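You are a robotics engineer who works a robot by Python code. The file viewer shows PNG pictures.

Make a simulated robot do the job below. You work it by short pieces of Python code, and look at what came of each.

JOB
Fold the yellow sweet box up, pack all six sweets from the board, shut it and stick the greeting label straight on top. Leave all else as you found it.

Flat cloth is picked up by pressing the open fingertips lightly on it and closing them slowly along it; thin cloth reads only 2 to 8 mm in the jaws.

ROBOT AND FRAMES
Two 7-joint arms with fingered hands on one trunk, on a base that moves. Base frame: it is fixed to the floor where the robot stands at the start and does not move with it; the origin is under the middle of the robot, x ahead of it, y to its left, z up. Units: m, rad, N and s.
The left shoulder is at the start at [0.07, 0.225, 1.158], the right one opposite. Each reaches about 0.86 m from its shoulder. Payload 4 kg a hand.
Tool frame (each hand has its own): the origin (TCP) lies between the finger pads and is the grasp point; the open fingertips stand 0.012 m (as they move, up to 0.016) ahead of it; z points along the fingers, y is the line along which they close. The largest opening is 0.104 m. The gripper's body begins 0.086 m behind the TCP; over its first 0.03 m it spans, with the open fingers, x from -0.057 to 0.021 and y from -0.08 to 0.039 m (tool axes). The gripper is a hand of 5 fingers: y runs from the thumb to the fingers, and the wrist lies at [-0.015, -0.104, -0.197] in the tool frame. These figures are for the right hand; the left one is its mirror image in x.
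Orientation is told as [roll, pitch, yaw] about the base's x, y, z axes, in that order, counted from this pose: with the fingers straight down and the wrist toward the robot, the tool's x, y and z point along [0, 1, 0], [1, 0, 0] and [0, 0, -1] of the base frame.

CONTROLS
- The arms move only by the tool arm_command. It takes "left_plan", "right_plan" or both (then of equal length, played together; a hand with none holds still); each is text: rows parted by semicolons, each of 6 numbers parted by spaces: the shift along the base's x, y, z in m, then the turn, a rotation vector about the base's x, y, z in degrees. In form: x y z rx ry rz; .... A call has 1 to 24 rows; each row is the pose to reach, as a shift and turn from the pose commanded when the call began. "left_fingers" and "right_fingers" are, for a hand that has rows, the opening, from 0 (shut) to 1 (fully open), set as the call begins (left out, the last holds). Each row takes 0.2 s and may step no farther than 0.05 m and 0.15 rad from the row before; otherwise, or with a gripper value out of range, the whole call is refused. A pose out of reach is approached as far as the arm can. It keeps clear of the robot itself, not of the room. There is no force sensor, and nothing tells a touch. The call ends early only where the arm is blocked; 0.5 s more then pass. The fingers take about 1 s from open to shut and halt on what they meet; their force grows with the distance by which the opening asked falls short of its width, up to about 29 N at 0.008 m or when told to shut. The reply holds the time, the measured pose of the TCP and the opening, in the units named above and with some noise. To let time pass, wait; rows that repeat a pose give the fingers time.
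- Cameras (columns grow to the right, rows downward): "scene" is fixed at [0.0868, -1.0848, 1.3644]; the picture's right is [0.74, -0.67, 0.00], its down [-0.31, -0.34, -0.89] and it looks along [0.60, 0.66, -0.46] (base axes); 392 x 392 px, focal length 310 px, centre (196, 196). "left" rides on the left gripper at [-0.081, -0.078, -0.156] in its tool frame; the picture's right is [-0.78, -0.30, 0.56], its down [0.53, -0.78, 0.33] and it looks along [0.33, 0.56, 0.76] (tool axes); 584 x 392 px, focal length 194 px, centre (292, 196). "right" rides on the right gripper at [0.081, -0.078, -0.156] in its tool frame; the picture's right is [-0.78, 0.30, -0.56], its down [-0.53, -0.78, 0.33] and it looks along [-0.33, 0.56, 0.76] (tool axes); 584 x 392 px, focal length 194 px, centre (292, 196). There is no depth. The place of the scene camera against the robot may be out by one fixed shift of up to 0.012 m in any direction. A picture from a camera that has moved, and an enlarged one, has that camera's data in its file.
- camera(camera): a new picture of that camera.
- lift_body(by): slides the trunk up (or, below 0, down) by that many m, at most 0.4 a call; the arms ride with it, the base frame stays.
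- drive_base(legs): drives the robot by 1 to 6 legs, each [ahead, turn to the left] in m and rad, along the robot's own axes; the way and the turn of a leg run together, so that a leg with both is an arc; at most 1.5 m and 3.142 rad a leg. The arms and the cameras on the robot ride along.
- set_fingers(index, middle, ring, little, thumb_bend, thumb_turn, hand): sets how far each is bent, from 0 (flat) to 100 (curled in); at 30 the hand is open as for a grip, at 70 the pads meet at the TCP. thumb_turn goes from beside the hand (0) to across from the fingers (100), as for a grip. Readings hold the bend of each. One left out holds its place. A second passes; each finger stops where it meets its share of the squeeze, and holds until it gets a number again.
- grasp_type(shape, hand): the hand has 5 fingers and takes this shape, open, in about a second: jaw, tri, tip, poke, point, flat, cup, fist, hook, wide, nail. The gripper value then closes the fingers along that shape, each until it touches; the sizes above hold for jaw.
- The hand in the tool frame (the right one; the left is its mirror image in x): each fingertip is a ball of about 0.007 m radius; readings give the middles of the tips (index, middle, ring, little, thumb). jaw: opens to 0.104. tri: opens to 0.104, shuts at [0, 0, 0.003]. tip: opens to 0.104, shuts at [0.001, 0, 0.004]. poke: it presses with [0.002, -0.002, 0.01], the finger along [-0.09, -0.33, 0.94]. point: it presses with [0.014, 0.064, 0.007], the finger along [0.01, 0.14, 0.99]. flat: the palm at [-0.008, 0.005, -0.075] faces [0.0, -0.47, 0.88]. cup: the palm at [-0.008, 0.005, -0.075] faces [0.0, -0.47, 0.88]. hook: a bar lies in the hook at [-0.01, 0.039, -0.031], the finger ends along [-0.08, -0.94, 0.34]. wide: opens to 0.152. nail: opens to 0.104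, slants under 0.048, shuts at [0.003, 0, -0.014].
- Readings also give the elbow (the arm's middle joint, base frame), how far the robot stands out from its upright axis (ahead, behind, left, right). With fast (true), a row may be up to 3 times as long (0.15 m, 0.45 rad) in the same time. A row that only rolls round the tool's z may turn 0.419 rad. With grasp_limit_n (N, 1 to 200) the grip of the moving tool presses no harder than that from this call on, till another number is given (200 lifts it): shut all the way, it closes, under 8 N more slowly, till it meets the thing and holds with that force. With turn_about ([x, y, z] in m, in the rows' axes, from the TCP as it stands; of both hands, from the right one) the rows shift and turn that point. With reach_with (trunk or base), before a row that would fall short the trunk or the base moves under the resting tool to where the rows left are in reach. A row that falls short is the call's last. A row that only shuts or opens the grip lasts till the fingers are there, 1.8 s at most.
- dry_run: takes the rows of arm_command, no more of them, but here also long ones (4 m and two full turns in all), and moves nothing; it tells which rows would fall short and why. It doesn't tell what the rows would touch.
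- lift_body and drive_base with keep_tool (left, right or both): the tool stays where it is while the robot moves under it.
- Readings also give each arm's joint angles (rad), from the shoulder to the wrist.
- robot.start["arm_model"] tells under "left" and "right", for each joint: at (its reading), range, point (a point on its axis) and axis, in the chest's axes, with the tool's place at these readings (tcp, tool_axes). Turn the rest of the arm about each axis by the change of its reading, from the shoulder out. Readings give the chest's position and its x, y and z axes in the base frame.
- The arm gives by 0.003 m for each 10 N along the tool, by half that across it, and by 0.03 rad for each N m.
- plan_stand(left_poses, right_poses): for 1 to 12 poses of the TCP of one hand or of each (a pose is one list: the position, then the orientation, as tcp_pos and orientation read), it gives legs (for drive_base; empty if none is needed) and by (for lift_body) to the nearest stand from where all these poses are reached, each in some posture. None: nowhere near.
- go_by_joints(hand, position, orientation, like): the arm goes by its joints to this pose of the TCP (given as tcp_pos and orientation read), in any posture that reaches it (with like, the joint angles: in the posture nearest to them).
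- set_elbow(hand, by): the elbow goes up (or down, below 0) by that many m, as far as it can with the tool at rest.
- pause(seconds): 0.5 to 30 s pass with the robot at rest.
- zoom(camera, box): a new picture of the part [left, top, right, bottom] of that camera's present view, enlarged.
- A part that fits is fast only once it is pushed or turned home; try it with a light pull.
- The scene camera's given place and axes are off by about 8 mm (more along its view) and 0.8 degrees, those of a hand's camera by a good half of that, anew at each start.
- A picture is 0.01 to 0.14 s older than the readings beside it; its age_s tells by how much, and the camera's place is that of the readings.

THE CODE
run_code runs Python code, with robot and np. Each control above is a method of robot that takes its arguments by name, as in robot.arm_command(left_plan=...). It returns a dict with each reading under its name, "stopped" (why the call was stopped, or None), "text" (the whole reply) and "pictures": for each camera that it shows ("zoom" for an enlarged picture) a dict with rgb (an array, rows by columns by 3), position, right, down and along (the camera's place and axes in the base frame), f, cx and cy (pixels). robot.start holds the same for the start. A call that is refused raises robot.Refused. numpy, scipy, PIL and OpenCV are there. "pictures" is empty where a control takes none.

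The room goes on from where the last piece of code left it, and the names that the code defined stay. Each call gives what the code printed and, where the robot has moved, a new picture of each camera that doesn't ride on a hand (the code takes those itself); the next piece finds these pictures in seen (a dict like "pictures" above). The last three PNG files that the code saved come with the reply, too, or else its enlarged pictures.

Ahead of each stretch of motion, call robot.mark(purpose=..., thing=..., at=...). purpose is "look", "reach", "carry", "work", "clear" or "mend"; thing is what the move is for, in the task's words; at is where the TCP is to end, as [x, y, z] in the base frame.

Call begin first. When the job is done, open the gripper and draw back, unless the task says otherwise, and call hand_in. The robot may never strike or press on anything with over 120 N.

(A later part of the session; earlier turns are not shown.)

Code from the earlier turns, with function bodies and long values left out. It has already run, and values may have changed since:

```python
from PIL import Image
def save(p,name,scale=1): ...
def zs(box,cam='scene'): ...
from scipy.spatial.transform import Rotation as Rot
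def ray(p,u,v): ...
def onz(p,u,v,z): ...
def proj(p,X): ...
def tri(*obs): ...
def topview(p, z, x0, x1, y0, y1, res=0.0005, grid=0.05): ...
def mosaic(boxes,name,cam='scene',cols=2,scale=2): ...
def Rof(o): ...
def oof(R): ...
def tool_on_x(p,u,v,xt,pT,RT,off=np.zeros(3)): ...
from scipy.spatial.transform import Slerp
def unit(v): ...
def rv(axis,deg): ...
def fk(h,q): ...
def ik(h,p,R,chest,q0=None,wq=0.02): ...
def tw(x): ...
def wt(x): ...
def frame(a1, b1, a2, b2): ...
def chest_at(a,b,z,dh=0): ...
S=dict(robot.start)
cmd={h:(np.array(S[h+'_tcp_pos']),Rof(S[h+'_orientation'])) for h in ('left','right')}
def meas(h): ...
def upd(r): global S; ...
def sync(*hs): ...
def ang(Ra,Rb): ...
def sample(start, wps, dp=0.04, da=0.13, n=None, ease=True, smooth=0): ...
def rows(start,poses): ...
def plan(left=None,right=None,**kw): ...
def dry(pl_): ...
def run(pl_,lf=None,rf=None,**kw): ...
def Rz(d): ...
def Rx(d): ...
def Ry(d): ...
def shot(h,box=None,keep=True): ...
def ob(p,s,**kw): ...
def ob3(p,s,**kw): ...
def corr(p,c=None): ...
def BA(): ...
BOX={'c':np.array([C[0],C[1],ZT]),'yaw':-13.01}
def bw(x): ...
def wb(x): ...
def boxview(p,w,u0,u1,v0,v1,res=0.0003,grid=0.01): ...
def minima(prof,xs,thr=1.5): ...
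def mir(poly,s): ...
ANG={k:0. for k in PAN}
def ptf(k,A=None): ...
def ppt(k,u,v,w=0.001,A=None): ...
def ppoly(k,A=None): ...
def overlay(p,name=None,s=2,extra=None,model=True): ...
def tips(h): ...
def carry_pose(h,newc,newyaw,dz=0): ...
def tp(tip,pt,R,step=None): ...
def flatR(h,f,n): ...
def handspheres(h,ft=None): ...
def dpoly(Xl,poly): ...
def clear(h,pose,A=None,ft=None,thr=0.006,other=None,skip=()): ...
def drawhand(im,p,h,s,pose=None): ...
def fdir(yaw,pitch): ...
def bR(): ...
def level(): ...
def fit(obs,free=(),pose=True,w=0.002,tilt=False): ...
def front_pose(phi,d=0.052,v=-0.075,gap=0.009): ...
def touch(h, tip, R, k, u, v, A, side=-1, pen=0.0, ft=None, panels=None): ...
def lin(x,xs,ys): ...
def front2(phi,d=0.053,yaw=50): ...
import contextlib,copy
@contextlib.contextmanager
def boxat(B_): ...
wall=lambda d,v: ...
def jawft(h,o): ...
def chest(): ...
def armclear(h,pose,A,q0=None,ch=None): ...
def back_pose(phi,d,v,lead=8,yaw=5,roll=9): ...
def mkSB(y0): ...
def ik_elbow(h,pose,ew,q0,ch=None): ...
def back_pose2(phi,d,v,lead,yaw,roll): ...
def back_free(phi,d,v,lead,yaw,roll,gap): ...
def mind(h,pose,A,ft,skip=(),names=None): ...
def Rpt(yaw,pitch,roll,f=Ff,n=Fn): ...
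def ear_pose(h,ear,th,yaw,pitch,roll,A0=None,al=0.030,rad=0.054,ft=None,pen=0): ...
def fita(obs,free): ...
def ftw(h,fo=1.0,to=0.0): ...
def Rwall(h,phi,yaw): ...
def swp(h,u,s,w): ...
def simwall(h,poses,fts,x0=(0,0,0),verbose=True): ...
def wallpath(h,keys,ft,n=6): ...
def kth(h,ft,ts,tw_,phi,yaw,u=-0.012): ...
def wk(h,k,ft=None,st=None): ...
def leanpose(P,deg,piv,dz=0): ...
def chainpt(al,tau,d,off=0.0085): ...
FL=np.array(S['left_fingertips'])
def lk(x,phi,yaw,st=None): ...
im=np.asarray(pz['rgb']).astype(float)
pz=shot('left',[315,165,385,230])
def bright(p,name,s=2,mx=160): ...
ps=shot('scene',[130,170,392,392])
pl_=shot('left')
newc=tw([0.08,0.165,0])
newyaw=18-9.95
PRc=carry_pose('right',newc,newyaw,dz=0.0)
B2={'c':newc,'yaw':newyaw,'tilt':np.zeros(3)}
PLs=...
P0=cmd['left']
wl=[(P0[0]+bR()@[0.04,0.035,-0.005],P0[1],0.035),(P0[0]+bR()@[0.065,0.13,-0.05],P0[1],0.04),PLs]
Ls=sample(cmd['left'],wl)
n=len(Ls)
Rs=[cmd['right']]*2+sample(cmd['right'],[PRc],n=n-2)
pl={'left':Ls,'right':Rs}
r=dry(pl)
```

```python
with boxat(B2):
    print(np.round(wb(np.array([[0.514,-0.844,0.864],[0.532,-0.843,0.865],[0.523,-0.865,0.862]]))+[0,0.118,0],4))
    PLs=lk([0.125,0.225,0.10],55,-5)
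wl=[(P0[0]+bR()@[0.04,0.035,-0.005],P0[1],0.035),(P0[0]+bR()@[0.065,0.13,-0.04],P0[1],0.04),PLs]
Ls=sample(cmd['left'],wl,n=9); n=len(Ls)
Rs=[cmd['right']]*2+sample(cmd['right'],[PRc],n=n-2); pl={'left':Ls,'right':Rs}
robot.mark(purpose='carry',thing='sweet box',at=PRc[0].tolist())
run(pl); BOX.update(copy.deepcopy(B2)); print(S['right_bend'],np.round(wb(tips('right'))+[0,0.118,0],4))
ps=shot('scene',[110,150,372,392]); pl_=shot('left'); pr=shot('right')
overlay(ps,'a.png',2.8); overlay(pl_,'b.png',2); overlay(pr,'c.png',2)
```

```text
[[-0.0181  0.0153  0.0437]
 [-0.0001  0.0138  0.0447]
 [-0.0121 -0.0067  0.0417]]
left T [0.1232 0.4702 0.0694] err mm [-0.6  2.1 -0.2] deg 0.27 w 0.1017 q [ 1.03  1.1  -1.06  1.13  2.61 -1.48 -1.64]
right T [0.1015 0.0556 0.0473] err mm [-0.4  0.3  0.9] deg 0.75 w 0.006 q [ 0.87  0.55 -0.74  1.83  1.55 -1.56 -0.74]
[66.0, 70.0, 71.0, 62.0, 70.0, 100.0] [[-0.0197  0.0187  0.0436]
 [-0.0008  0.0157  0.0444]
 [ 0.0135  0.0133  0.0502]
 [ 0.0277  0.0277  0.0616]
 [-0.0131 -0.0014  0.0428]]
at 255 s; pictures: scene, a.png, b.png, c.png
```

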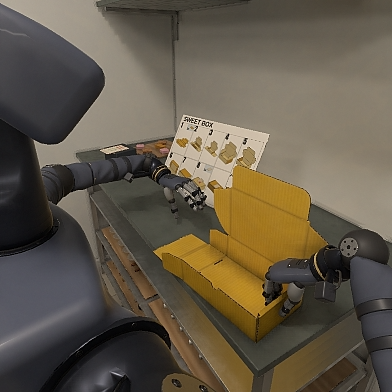

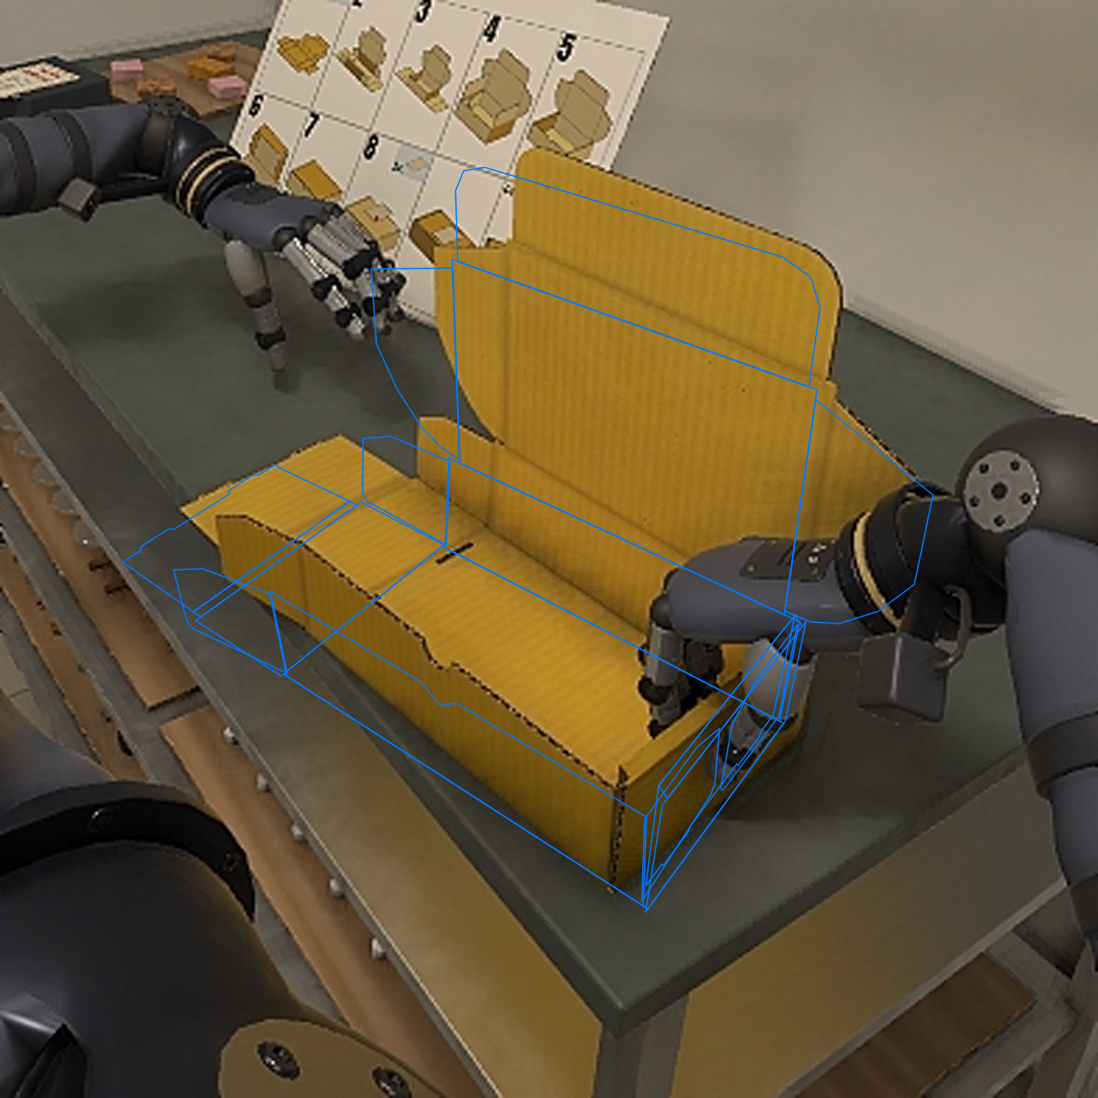

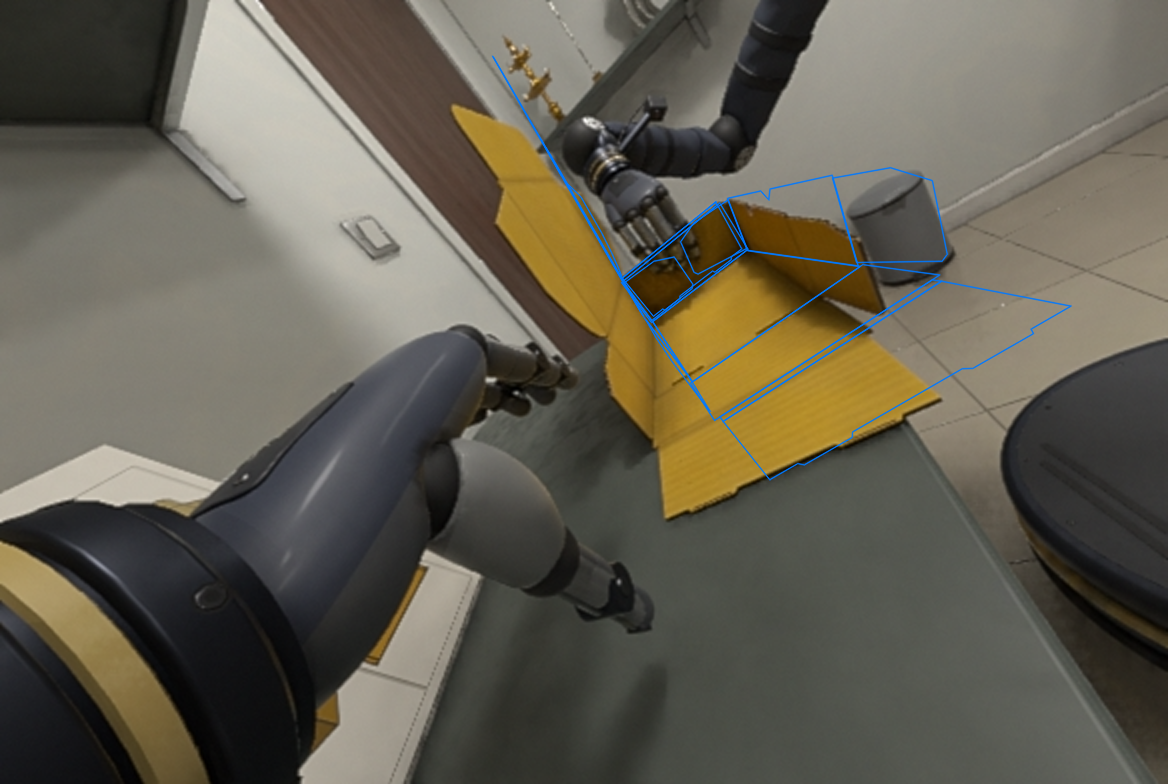

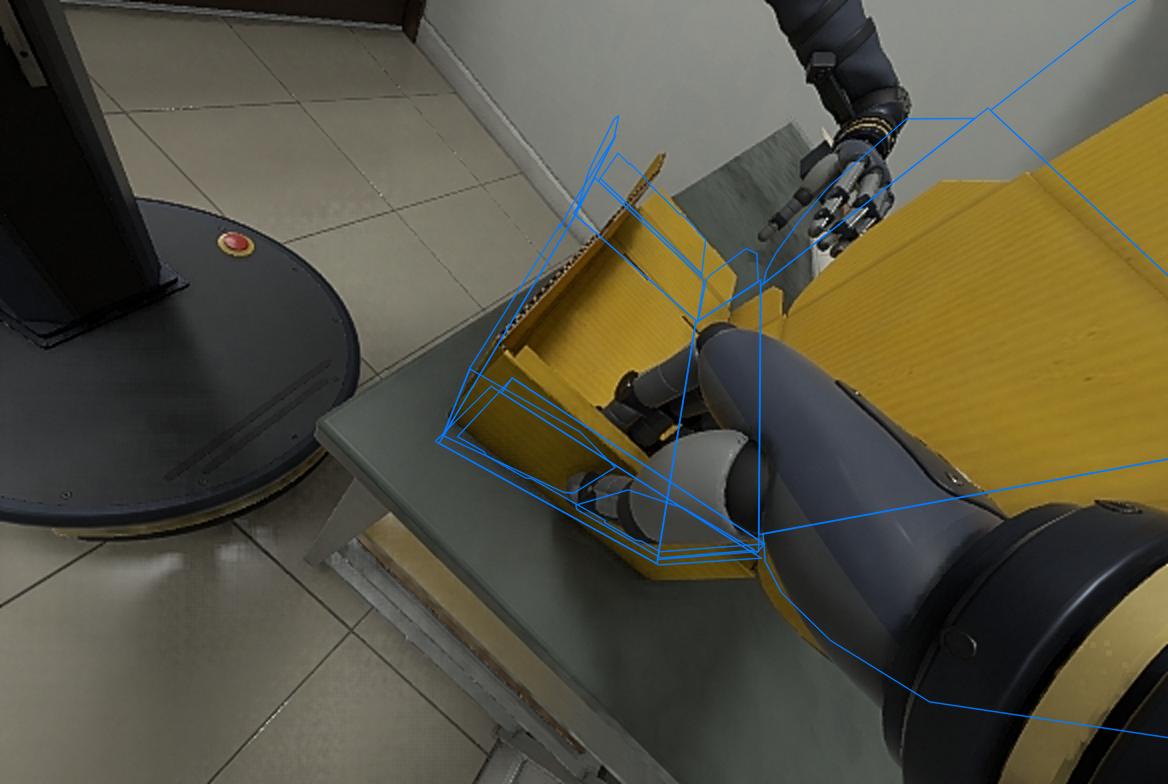

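```python
BOX['yaw']-=11
fit([(ps,2.8,{'lidRf':(835,383),'lidLf':(505,245),'flapL':(436,248),'earBL':(418,419),'inLb':(341,436),'inLf':(181,510),'slotLb':(455,553),'cutFR':(613,890),'notch':(441,668),'cutLidL':(501,442),'earFL':(217,517),'frontR':(618,788)}),
     (pl_,2,{'slotLb':(688,375),'inLb':(668,518),'inLf':(941,399),'outLf':(872,332),'outLb':(654,447),'frontR':(732,199),'cutLidL':(606,337)}),
     (pr,2,{'flapL':(942,181),'lidLf':(1030,171),'earFL':(663,154),'outRf':(503,349),'cutFR':(447,423),'cutBR':(657,579)})],free=['back','lid','flapL','front','earFL','earBL','outR'],tilt=False)
print(np.round(wb(tips('right'))+[0,0.118,0],4))
pz=shot('left',[305,95,385,170]); bright(pz,'a.png',mx=130)
pz2=shot('scene',[245,310,295,360]); overlay(pz2,'b.png',2,model=False); overlay(ps,'c.png',2.8)
```

```text
box in table [0.096  0.1721 0.    ] yaw rel 8.65 tilt [0. 0. 0.] {'back': 87.6, 'lid': 7.1, 'flapL': 0.0, 'front': 82.5, 'earFL': -8.3, 'earBL': 3.1, 'outR': 89.3} res mm [('lidRf', 2.5), ('lidLf', 3.7), ('flapL', 1.1), ('earBL', 1.0), ('inLb', 0.9), ('inLf', 0.7), ('slotLb', 1.0), ('cutFR', 0.9), ('notch', 0.9), ('cutLidL', 3.1), ('earFL', 1.2), ('frontR', 1.9), ('slotLb', 0.4), ('inLb', 0.5), ('inLf', 1.1), ('outLf', 1.7), ('outLb', 0.9), ('frontR', 3.7), ('cutLidL', 0.8), ('flapL', 3.6), ('lidLf', 1.7), ('earFL', 3.4), ('outRf', 2.2), ('cutFR', 6.7), ('cutBR', 2.4)]
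[[-0.0201  0.0122  0.0436]
 [-0.0011  0.0123  0.0444]
 [ 0.0135  0.0123  0.0502]
 [ 0.0251  0.0287  0.0616]
 [-0.0104 -0.0066  0.0428]]
at 255 s; pictures: a.png, b.png, c.png
```

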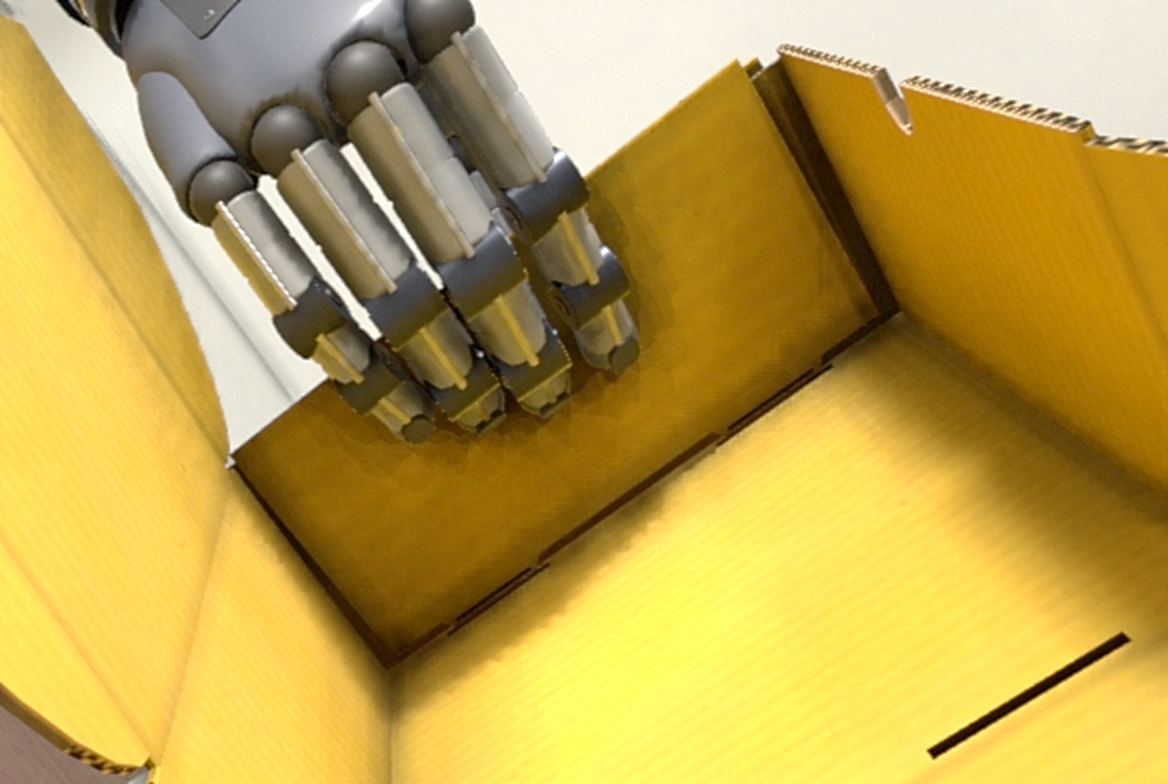

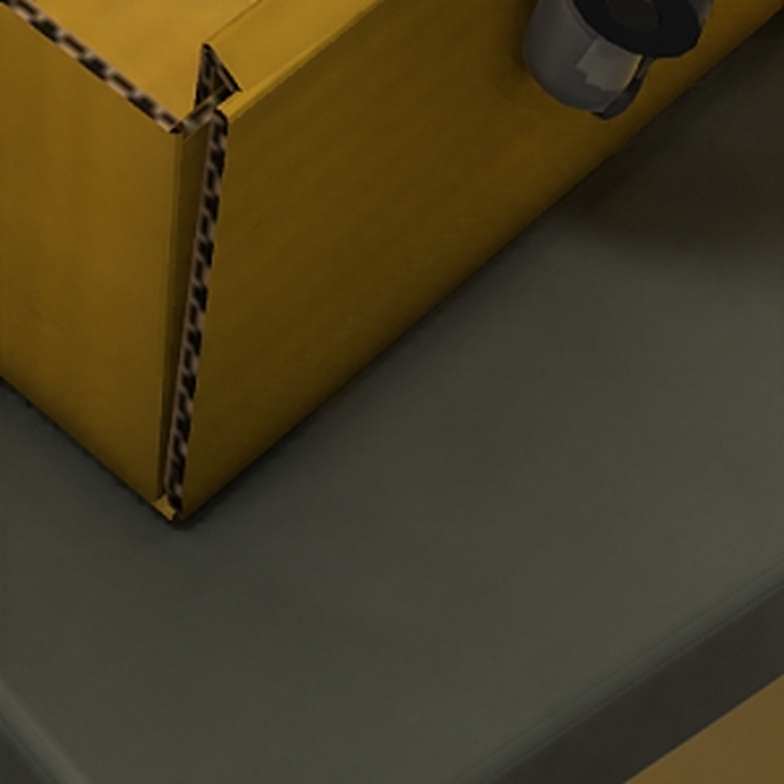

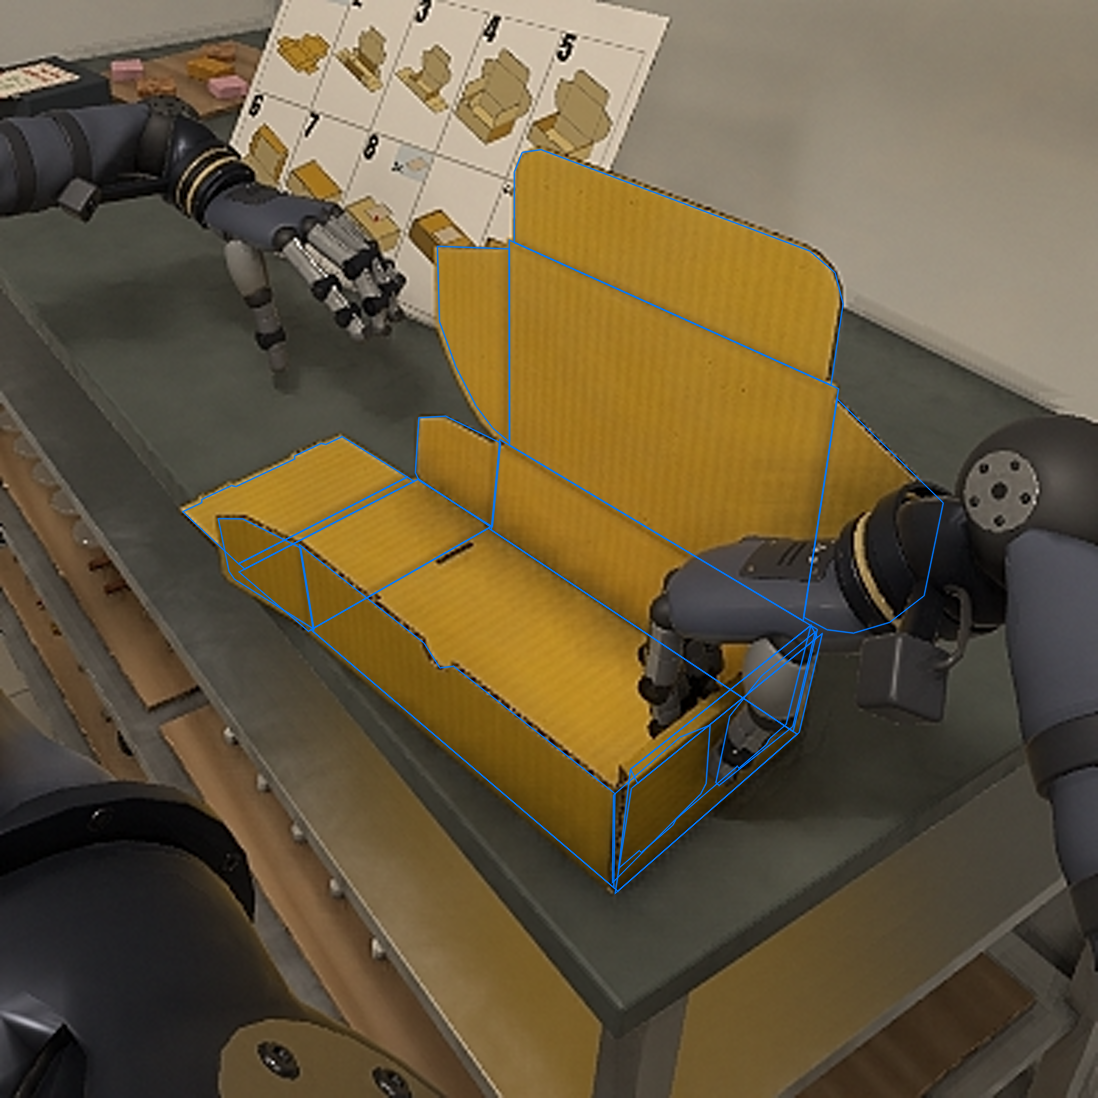

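```python
ANG.update(topR=38,inR=143,outR=90)
F0L=jawft('left',0)
c=corr(pz2); 
Xr,e=tri((corr(pz2),207/2,45/2),(corr(pz),738/2,62/2)); print('ridge front end',np.round(wb(Xr)+[0,0.118,0],4),e)
def lpress(u,s,w,lean,yaw=0):
    R=Rwall('left',90,yaw); p=bw([u,-0.118+s,w]); return leanpose((p,R),lean,p)
for lean,yaw,u in [(20,0,-0.06),(30,0,-0.06),(35,0,-0.058),(30,15,-0.06),(40,0,-0.055)]:
    P=lpress(u,0.0045,0.086,lean,yaw); print(lean,yaw,u,clear('left',P,ANG,F0L,thr=0.008,other=meas('right')),armclear('left',P,ANG))
```

```text
ridge front end [-0.0735  0.0084  0.0757] [np.float64(0.0006488004024009669), np.float64(0.0006488004024008766)]
20 0 -0.06 ind-earFR 3, ind-outR -0, ind-topR -2, ind-inR -1, lit-OTHER palm 1 (array([ 1.06,  0.31, -1.09,  2.16,  0.96, -1.44, -0.08]), np.float64(0.0), array([-0.05,  0.42,  0.13]), (np.float64(0.055), 'earFL'))
30 0 -0.06 ind-earFR 2, ind-outR -1, ind-topR -2, ind-inR -2, lit-OTHER palm 2 (array([ 0.96,  0.28, -1.07,  2.25,  0.72, -1.51, -0.15]), np.float64(0.0), array([-0.06,  0.41,  0.1 ]), (np.float64(0.031), 'earFL'))
35 0 -0.058 ind-earFR 2, ind-outR -1, ind-topR -2, ind-inR -2, lit-OTHER palm 1 (array([ 0.9 ,  0.26, -1.08,  2.29,  0.6 , -1.52, -0.2 ]), np.float64(0.0), array([-0.07,  0.4 ,  0.09]), (np.float64(0.023), 'earFL'))
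30 15 -0.06 ind-earFR 3, ind-outR 1, ind-topR -0, ind-inR 0, lit-OTHER palm -5 (array([ 0.81,  0.22, -1.04,  2.32,  0.45, -1.58,  0.  ]), np.float64(0.0), array([-0.08,  0.38,  0.06]), (np.float64(0.015), 'earFL'))
40 0 -0.055 ind-earFR 1, ind-outR -1, ind-topR -2, ind-inR -2, lit-OTHER palm -1 (array([ 0.85,  0.25, -1.09,  2.32,  0.48, -1.53, -0.26]), np.float64(0.0), array([-0.08,  0.39,  0.07]), (np.float64(0.019), 'earFL'))
at 255 s; pictures: none, as the robot has not moved
```

```python
def gapo(h,P,ft,other):
    h2='left' if h=='right' else 'right'; N,X,r=handspheres(h,ft); N2,X2,r2=handspheres(h2); W=P[0]+X@P[1].T; W2=other[0]+X2@other[1].T
    D=np.linalg.norm(W[:,None]-W2[None],axis=-1)-r[:,None]-r2[None]; i,j=np.unravel_index(D.argmin(),D.shape); return '%s-%s %.0f'%(N[i],N2[j],D[i,j]*1000)
def lpress(u,s,w,lean,yaw=0,phi=90):
    R=rv(bR()@np.array([0,-1.,0]),lean)@Rwall('left',phi,yaw); return tp(np.array([-0.003,0,0.003]),bw([u,-0.118+s,w]),R)
for lean in (15,25,35):
  for phi in (90,75,65):
    for yaw in (0,-15,-30):
        P=lpress(-0.063,0.0065,0.077,lean,yaw,phi); a=armclear('left',P,ANG); print(lean,phi,yaw,gapo('left',P,F0L,meas('right')),mind('left',P,ANG,F0L,skip=['outR','topR','inR','earFR']),a[0][3],a[1],a[3])
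```

```text
15 90 0 lit1-palm 0 (0.0118, 'ind-front') 2.12 0.0 (np.float64(0.066), 'earFL')
15 90 -15 lit-thumb1 4 (0.01, 'ind-front') 2.02 0.0 (np.float64(0.094), 'tuck')
15 90 -30 lit-thumb1 6 (0.0074, 'ind-front') 1.91 0.0 (np.float64(0.071), 'tuck')
15 75 0 lit-palm -4 (0.0117, 'ind-front') 2.17 0.0 (np.float64(0.054), 'earFL')
15 75 -15 lit1-palm 4 (0.0099, 'ind-front') 2.03 0.0 (np.float64(0.075), 'tuck')
15 75 -30 lit-thumb1 6 (0.0084, 'ind-front') 1.88 0.0 (np.float64(0.041), 'tuck')
15 65 0 lit-palm -8 (0.0118, 'ind-front') 2.17 0.0 (np.float64(0.051), 'earFL')
15 65 -15 lit1-palm 0 (0.01, 'ind-front') 2.01 0.0 (np.float64(0.064), 'tuck')
15 65 -30 lit1-palm 5 (0.0086, 'ind-front') 1.83 0.0 (np.float64(0.023), 'tuck')
25 90 0 lit-palm 5 (0.012, 'ind-front') 2.22 0.0 (np.float64(0.039), 'earFL')
25 90 -15 lit-thumb1 9 (0.009, 'ind-front') 2.13 0.0 (np.float64(0.074), 'earFL')
25 90 -30 lit-thumb1 10 (0.0063, 'ind-front') 2.03 0.0 (np.float64(0.102), 'tuck')
25 75 0 lit-palm 1 (0.0116, 'ind-front') 2.26 0.0 (np.float64(0.043), 'earFL')
25 75 -15 lit-palm 10 (0.0093, 'ind-front') 2.13 0.0 (np.float64(0.072), 'earFL')
25 75 -30 lit-thumb1 10 (0.0072, 'ind-front') 2.0 0.0 (np.float64(0.073), 'tuck')
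25 65 0 lit-palm -2 (0.0114, 'ind-front') 2.24 0.0 (np.float64(0.046), 'earFL')
25 65 -15 lit-palm 6 (0.0097, 'ind-front') 2.1 0.0 (np.float64(0.074), 'earFL')
25 65 -30 lit-thumb1 10 (0.0082, 'ind-front') 1.94 0.0 (np.float64(0.051), 'tuck')
35 90 0 lit-palm 6 (0.0111, 'ind-front') 2.3 0.0 (np.float64(0.022), 'earFL')
35 90 -15 lit-thumb1 13 (0.0082, 'ind-front') 2.23 0.0 (np.float64(0.048), 'earFL')
35 90 -30 lit-thumb1 15 (0.0049, 'ind-front') 2.14 0.0 (np.float64(0.083), 'earFL')
35 75 0 lit-palm 3 (0.0104, 'ind-front') 2.33 0.0 (np.float64(0.046), 'earFL')
35 75 -15 lit-palm 11 (0.0079, 'ind-front') 2.23 0.0 (np.float64(0.055), 'earFL')
35 75 -30 lit-thumb1 15 (0.0057, 'ind-front') 2.11 0.0 (np.float64(0.089), 'earFL')
35 65 0 lit-palm 1 (0.0101, 'ind-front') 2.3 0.0 (np.float64(0.05), 'earFL')
35 65 -15 lit-palm 9 (0.008, 'ind-front') 2.19 0.0 (np.float64(0.061), 'earFL')
35 65 -30 lit-thumb1 15 (0.0064, 'ind-front') 2.05 0.0 (np.float64(0.08), 'tuck')
at 255 s; pictures: none, as the robot has not moved
```

```python
PA=lpress(-0.063,0.0062,0.094,25,-15,85)
sl=Slerp([0,1],Rot.from_matrix([cmd['left'][1],PA[1]]))
wl=[(bw([0.02,0.225,0.115]),sl(0.25).as_matrix(),0.045),(bw([-0.05,0.10,0.135]),sl(0.55).as_matrix(),0.048),(bw([-0.075,-0.07,0.12]),sl(0.95).as_matrix(),0.048),PA+(0.025,)]
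print(np.round(wb(cmd['left'][0]),3))
pl=plan(left=wl)
for i,P in enumerate(pl['left']): 
    ft=jawft('left',max(0,1-0.2*i)); print(i,np.round(wb(P[0]),3),clear('left',P,ANG,ft,thr=0.012,other=meas('right')),armclear('left',P,ANG)[3])
r=dry(pl)
if 'fall short' not in r['text']:
    robot.mark(purpose='reach',thing='top of the right side wall',at=PA[0].tolist())
    run(pl,lf=0); print(S['left_fingertips'],np.round(wb(tips('left'))+[0,0.118,0],4))
    ps=shot('scene',[225,270,325,370]); pl_=shot('left'); pr=shot('right',[200,100,380,260])
    overlay(ps,'a.png',2.2,model=False); overlay(pl_,'b.png',2); overlay(pr,'c.png',2,model=False)
```

```text
[0.072 0.288 0.07 ]
0 [0.06  0.274 0.08 ]  (np.float64(0.236), 'inL')
1 [0.036 0.244 0.101]  (np.float64(0.228), 'flapL')
2 [0.012 0.211 0.117]  (np.float64(0.198), 'flapL')
3 [-0.011  0.171  0.124]  (np.float64(0.168), 'flapL')
4 [-0.033  0.13   0.13 ]  (np.float64(0.151), 'flapL')
5 [-0.052  0.089  0.134]  (np.float64(0.145), 'flapL')
6 [-0.058  0.043  0.13 ]  (np.float64(0.128), 'tuck')
7 [-0.065 -0.003  0.126]  (np.float64(0.118), 'tuck')
8 [-0.072 -0.049  0.122]  (np.float64(0.126), 'tuck')
9 [-0.071 -0.081  0.114] lit-OTHER palm 2 (np.float64(0.112), 'earFL')
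10 [-0.065 -0.102  0.103] lit-OTHER palm -2 (np.float64(0.094), 'earFL')
11 [-0.062 -0.112  0.098] ind-outR 11, ind-topR 6, ind-inR 6, lit-OTHER palm 3 (np.float64(0.085), 'earFL')
dry(12 rows): every row is in reach
left fingertips at the last pose, as now bent (base frame): [[0.45, -0.9, 0.911], [0.465, -0.906, 0.917], [0.477, -0.91, 0.928], [0.484, -0.91, 0.952], [0.488, -0.79, 0.918]]
left T [0.0518 0.0524 0.0986] err mm [-0.2  0.6  0.6] deg 0.48 w 0.0186 q [ 1.4   0.46 -1.38  2.15  1.23 -1.07 -0.26]
[[-0.0063, 0.0117, 0.004], [0.012, 0.0157, 0.0042], [0.0275, 0.0156, 0.0001], [0.0419, 0.0123, -0.0115], [-0.0003, -0.02, 0.0034]] [[-0.0687 -0.0037  0.0921]
 [-0.0536 -0.0122  0.0993]
 [-0.0417 -0.0156  0.1094]
 [-0.0328 -0.015   0.126 ]
 [-0.0553  0.0254  0.0959]]
at 258 s; pictures: scene, a.png, b.png, c.png
```

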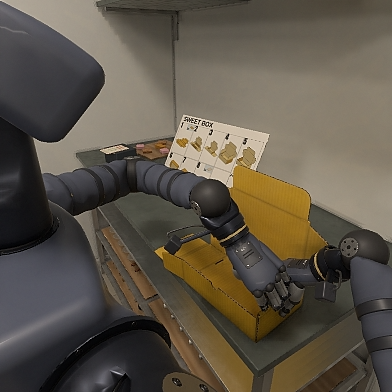

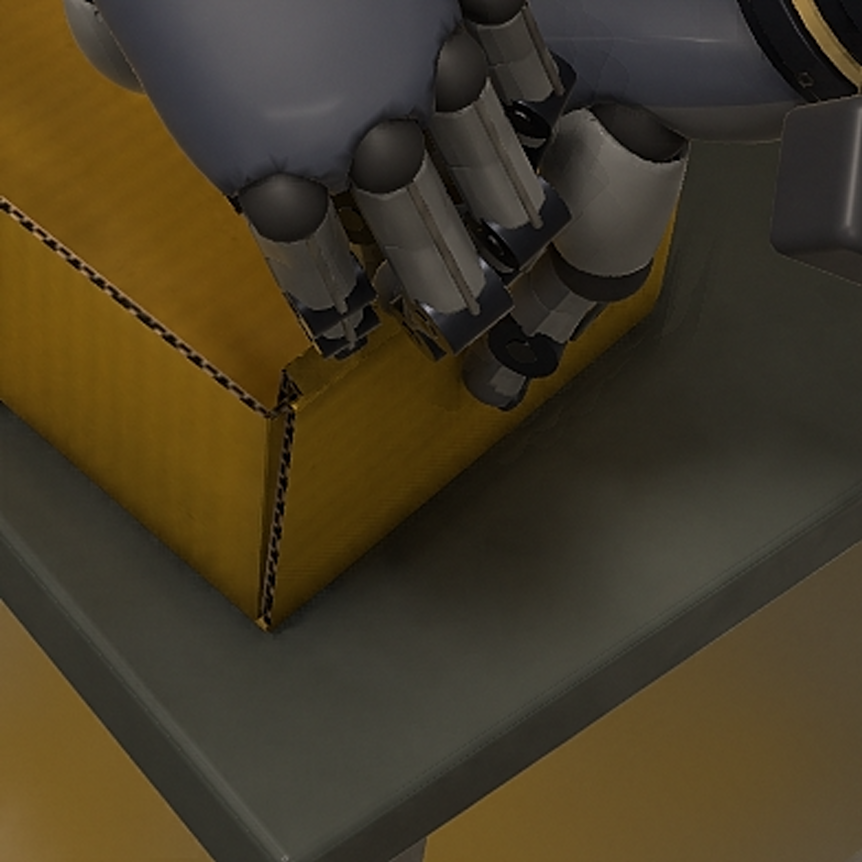

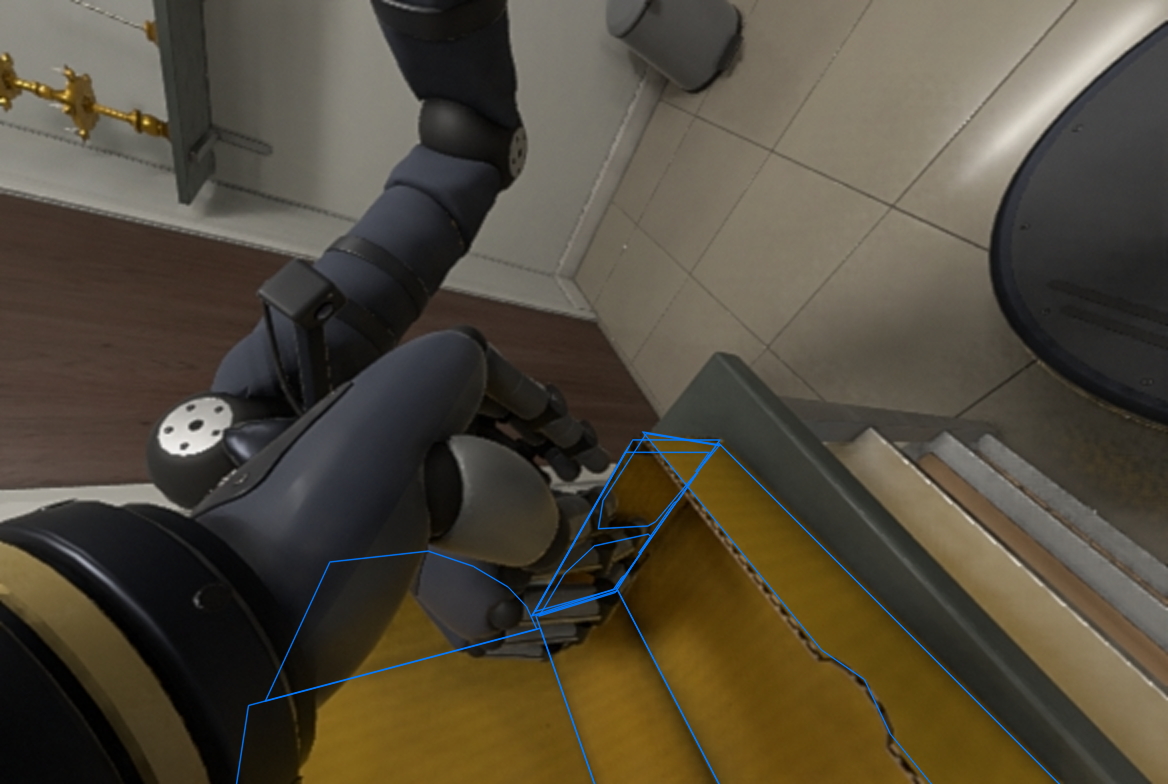

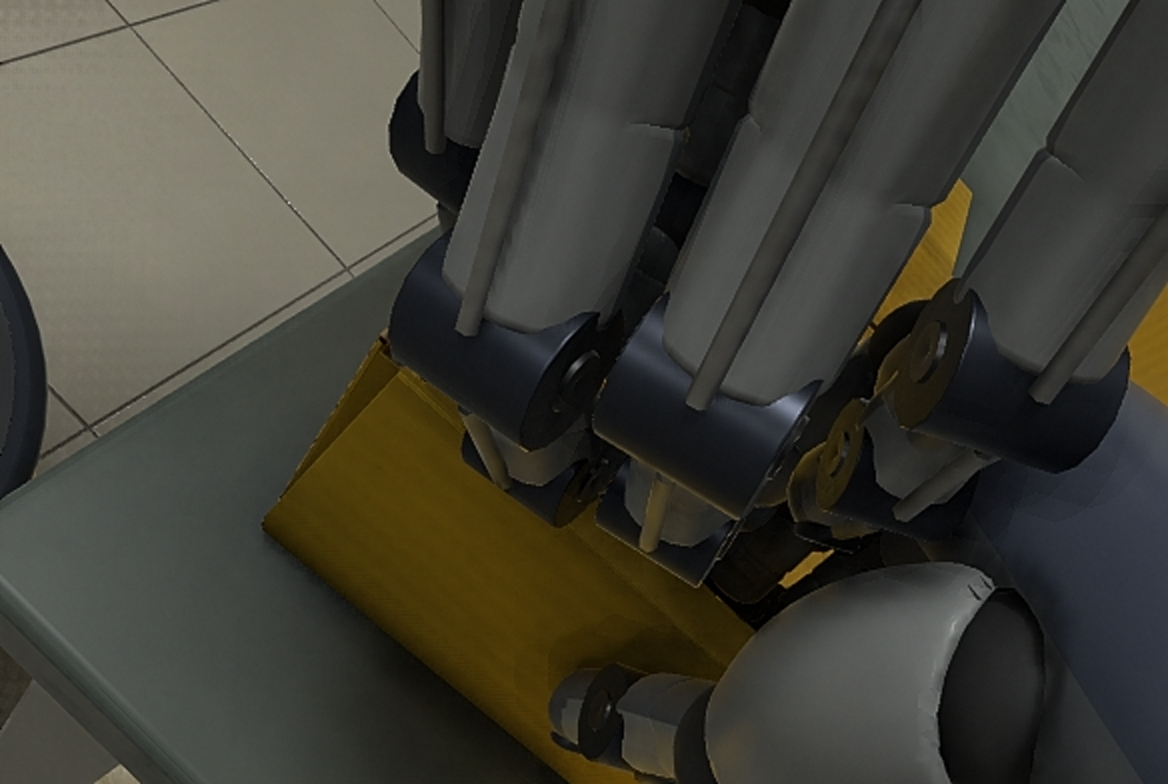

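```python
import re,json
def ftnow(h):
    r=robot.dry_run(**{h+'_plan':'0 0 0 0 0 0'}); W=np.array(json.loads(re.search(r'\(base frame\): (\[\[.*?\]\])',r['text']).group(1))); return W,(W-cmd[h][0])@cmd[h][1]
W,T=ftnow('left'); print(np.round(T,4),np.round(wb(W)+[0,0.118,0],4),S['left_bend'],S['right_bend'])
pz=shot('left',[250,190,350,280]); bright(pz,'a.png',mx=120)
```

```text
[[-0.0061  0.0039  0.0051]
 [ 0.011   0.0085  0.0038]
 [ 0.0278  0.0092  0.0004]
 [ 0.0427  0.005  -0.0126]
 [ 0.0002 -0.0144  0.0031]] [[-0.0659  0.003   0.0907]
 [-0.0527 -0.0057  0.0987]
 [-0.0396 -0.0104  0.1087]
 [-0.0306 -0.0092  0.1267]
 [-0.0563  0.0193  0.0957]] [66.0, 63.0, 63.0, 68.0, 61.0, 100.0] [66.0, 70.0, 71.0, 62.0, 70.0, 100.0]
at 258 s; pictures: scene, a.png
```

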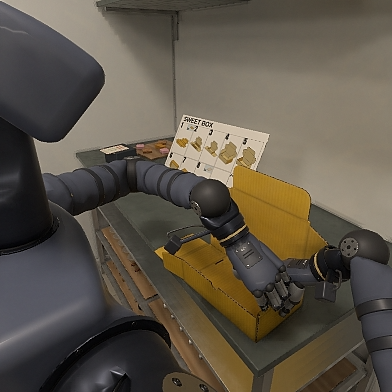

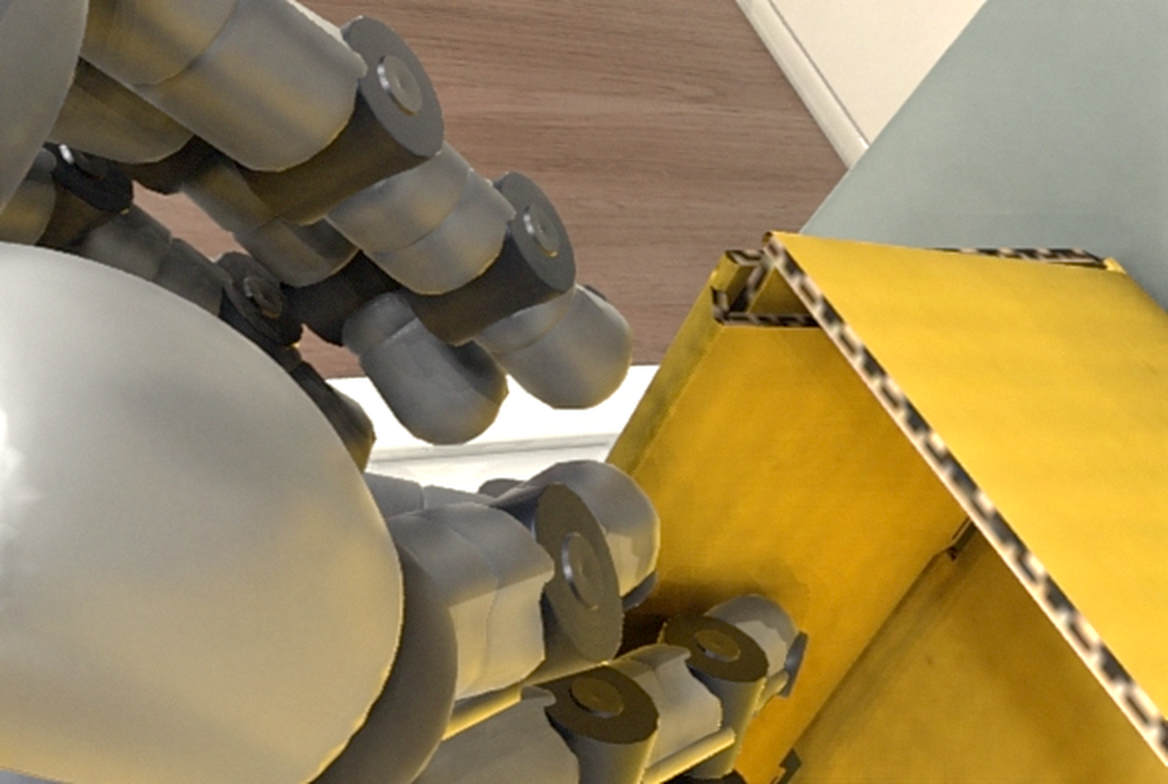

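```python
PB=(PA[0]+bR()@np.array([0,0.001,-0.0175]),PA[1]); print(gapo('left',PB,F0L,meas('right')))
robot.mark(purpose='work',thing='top of the right side wall',at=PB[0].tolist())
r=run(plan(left=[PB+(0.006,)]),lf=0); print([k for k in r if k not in('pictures',)][-8:], 'click' in r['text'].lower())
print(S['left_bend'],np.round(wb(tips('left'))+[0,0.118,0],4),S['right_bend'])
pz=shot('left',[250,190,350,280]); bright(pz,'a.png',mx=120)
ps=shot('scene',[240,290,300,350]); overlay(ps,'b.png',2.2,model=False)
```

```text
lit-thumb1 10
left T [0.0507 0.0516 0.0868] err mm [-1.1 -1.1  6.3] deg 0.99 w 0.0 q [ 1.37  0.47 -1.39  2.15  1.2  -1.04 -0.26]
['right_joint angles', 'right_elbow', "left joints allow a turn about the tool's z of", 'trunk travel left (down, up)', 'robot x, y, heading', 'stands out', 'chest position', 'chest axes'] False
[70.0, 71.0, 71.0, 71.0, 74.0, 100.0] [[-0.0671  0.0026  0.0797]
 [-0.0554  0.0014  0.0873]
 [-0.0396 -0.0051  0.0987]
 [-0.0312 -0.0087  0.1152]
 [-0.0624  0.0067  0.0856]] [65.0, 70.0, 71.0, 62.0, 70.0, 100.0]
at 259 s; pictures: scene, a.png, b.png
```

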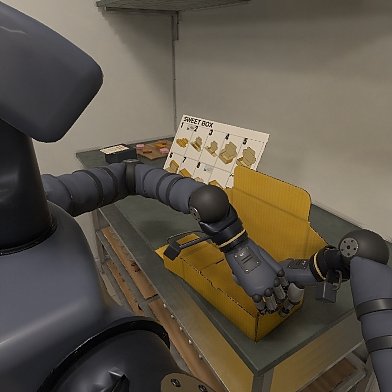

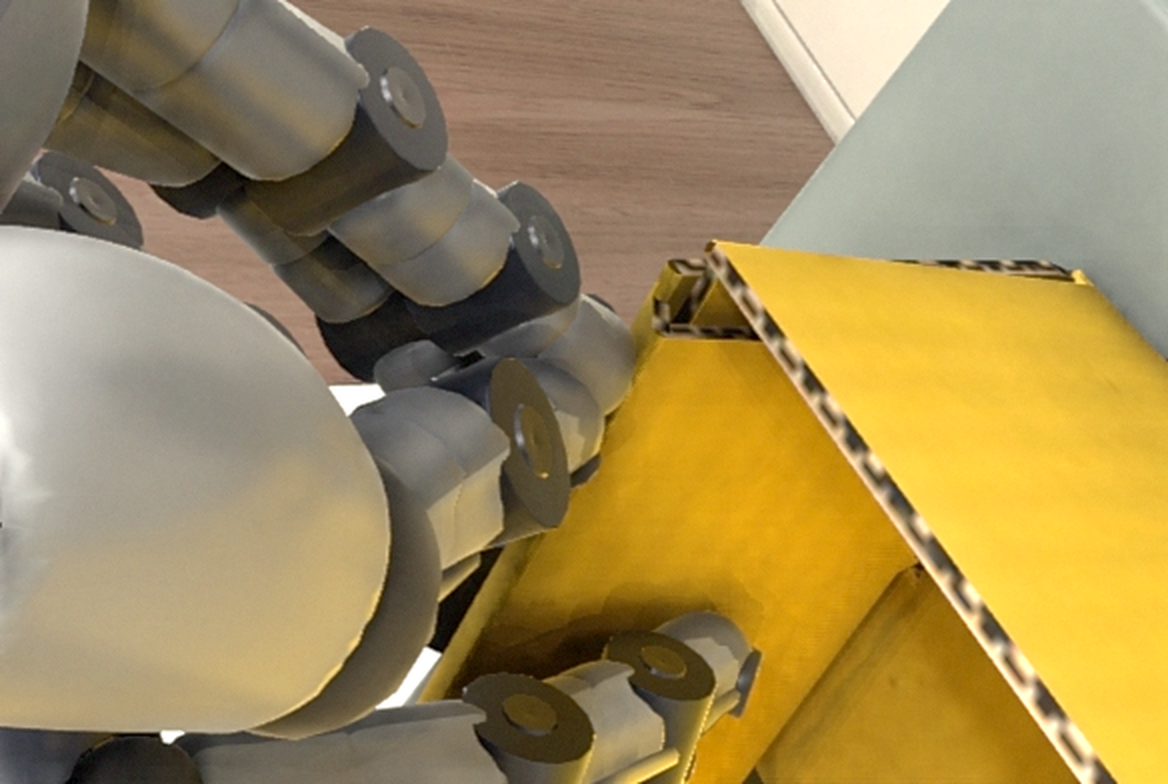

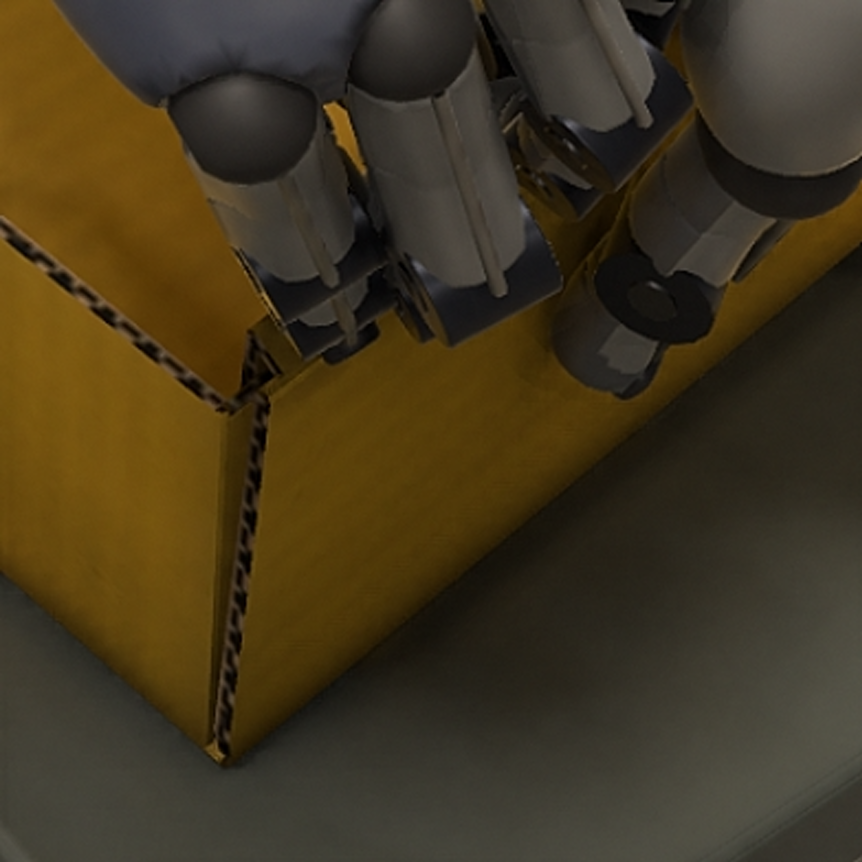

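```python
PB2=(PB[0]+bR()@np.array([0,0.0065,-0.002]),PB[1]); print(gapo('left',PB2,F0L,meas('right')))
r=run(plan(left=[PB2+(0.004,)])); print([k for k in r if k not in S or 'click' in k], 'click' in r['text'].lower())
print(S['left_bend'],np.round(wb(tips('left'))+[0,0.118,0],4),S['right_bend'])
pz=shot('left',[290,200,350,260]); bright(pz,'a.png',mx=120)
ps=shot('scene',[240,290,300,350]); overlay(ps,'b.png',2.2,model=False)
pz3=shot('left',[280,240,360,320]); bright(pz3,'c.png',mx=110)
```

```text
lit-palm 11
left T [0.0503 0.0563 0.0876] err mm [-0.6 -2.9  9.1] deg 1.62 w 0.0 q [ 1.36  0.49 -1.39  2.17  1.2  -1.03 -0.27]
[] False
[67.0, 72.0, 72.0, 72.0, 75.0, 100.0] [[-0.0682  0.0073  0.0806]
 [-0.0538  0.0082  0.0882]
 [-0.0384  0.0035  0.0989]
 [-0.0314  0.0002  0.1164]
 [-0.063   0.0102  0.0862]] [65.0, 70.0, 71.0, 62.0, 70.0, 100.0]
at 260 s; pictures: scene, a.png, b.png, c.png
```

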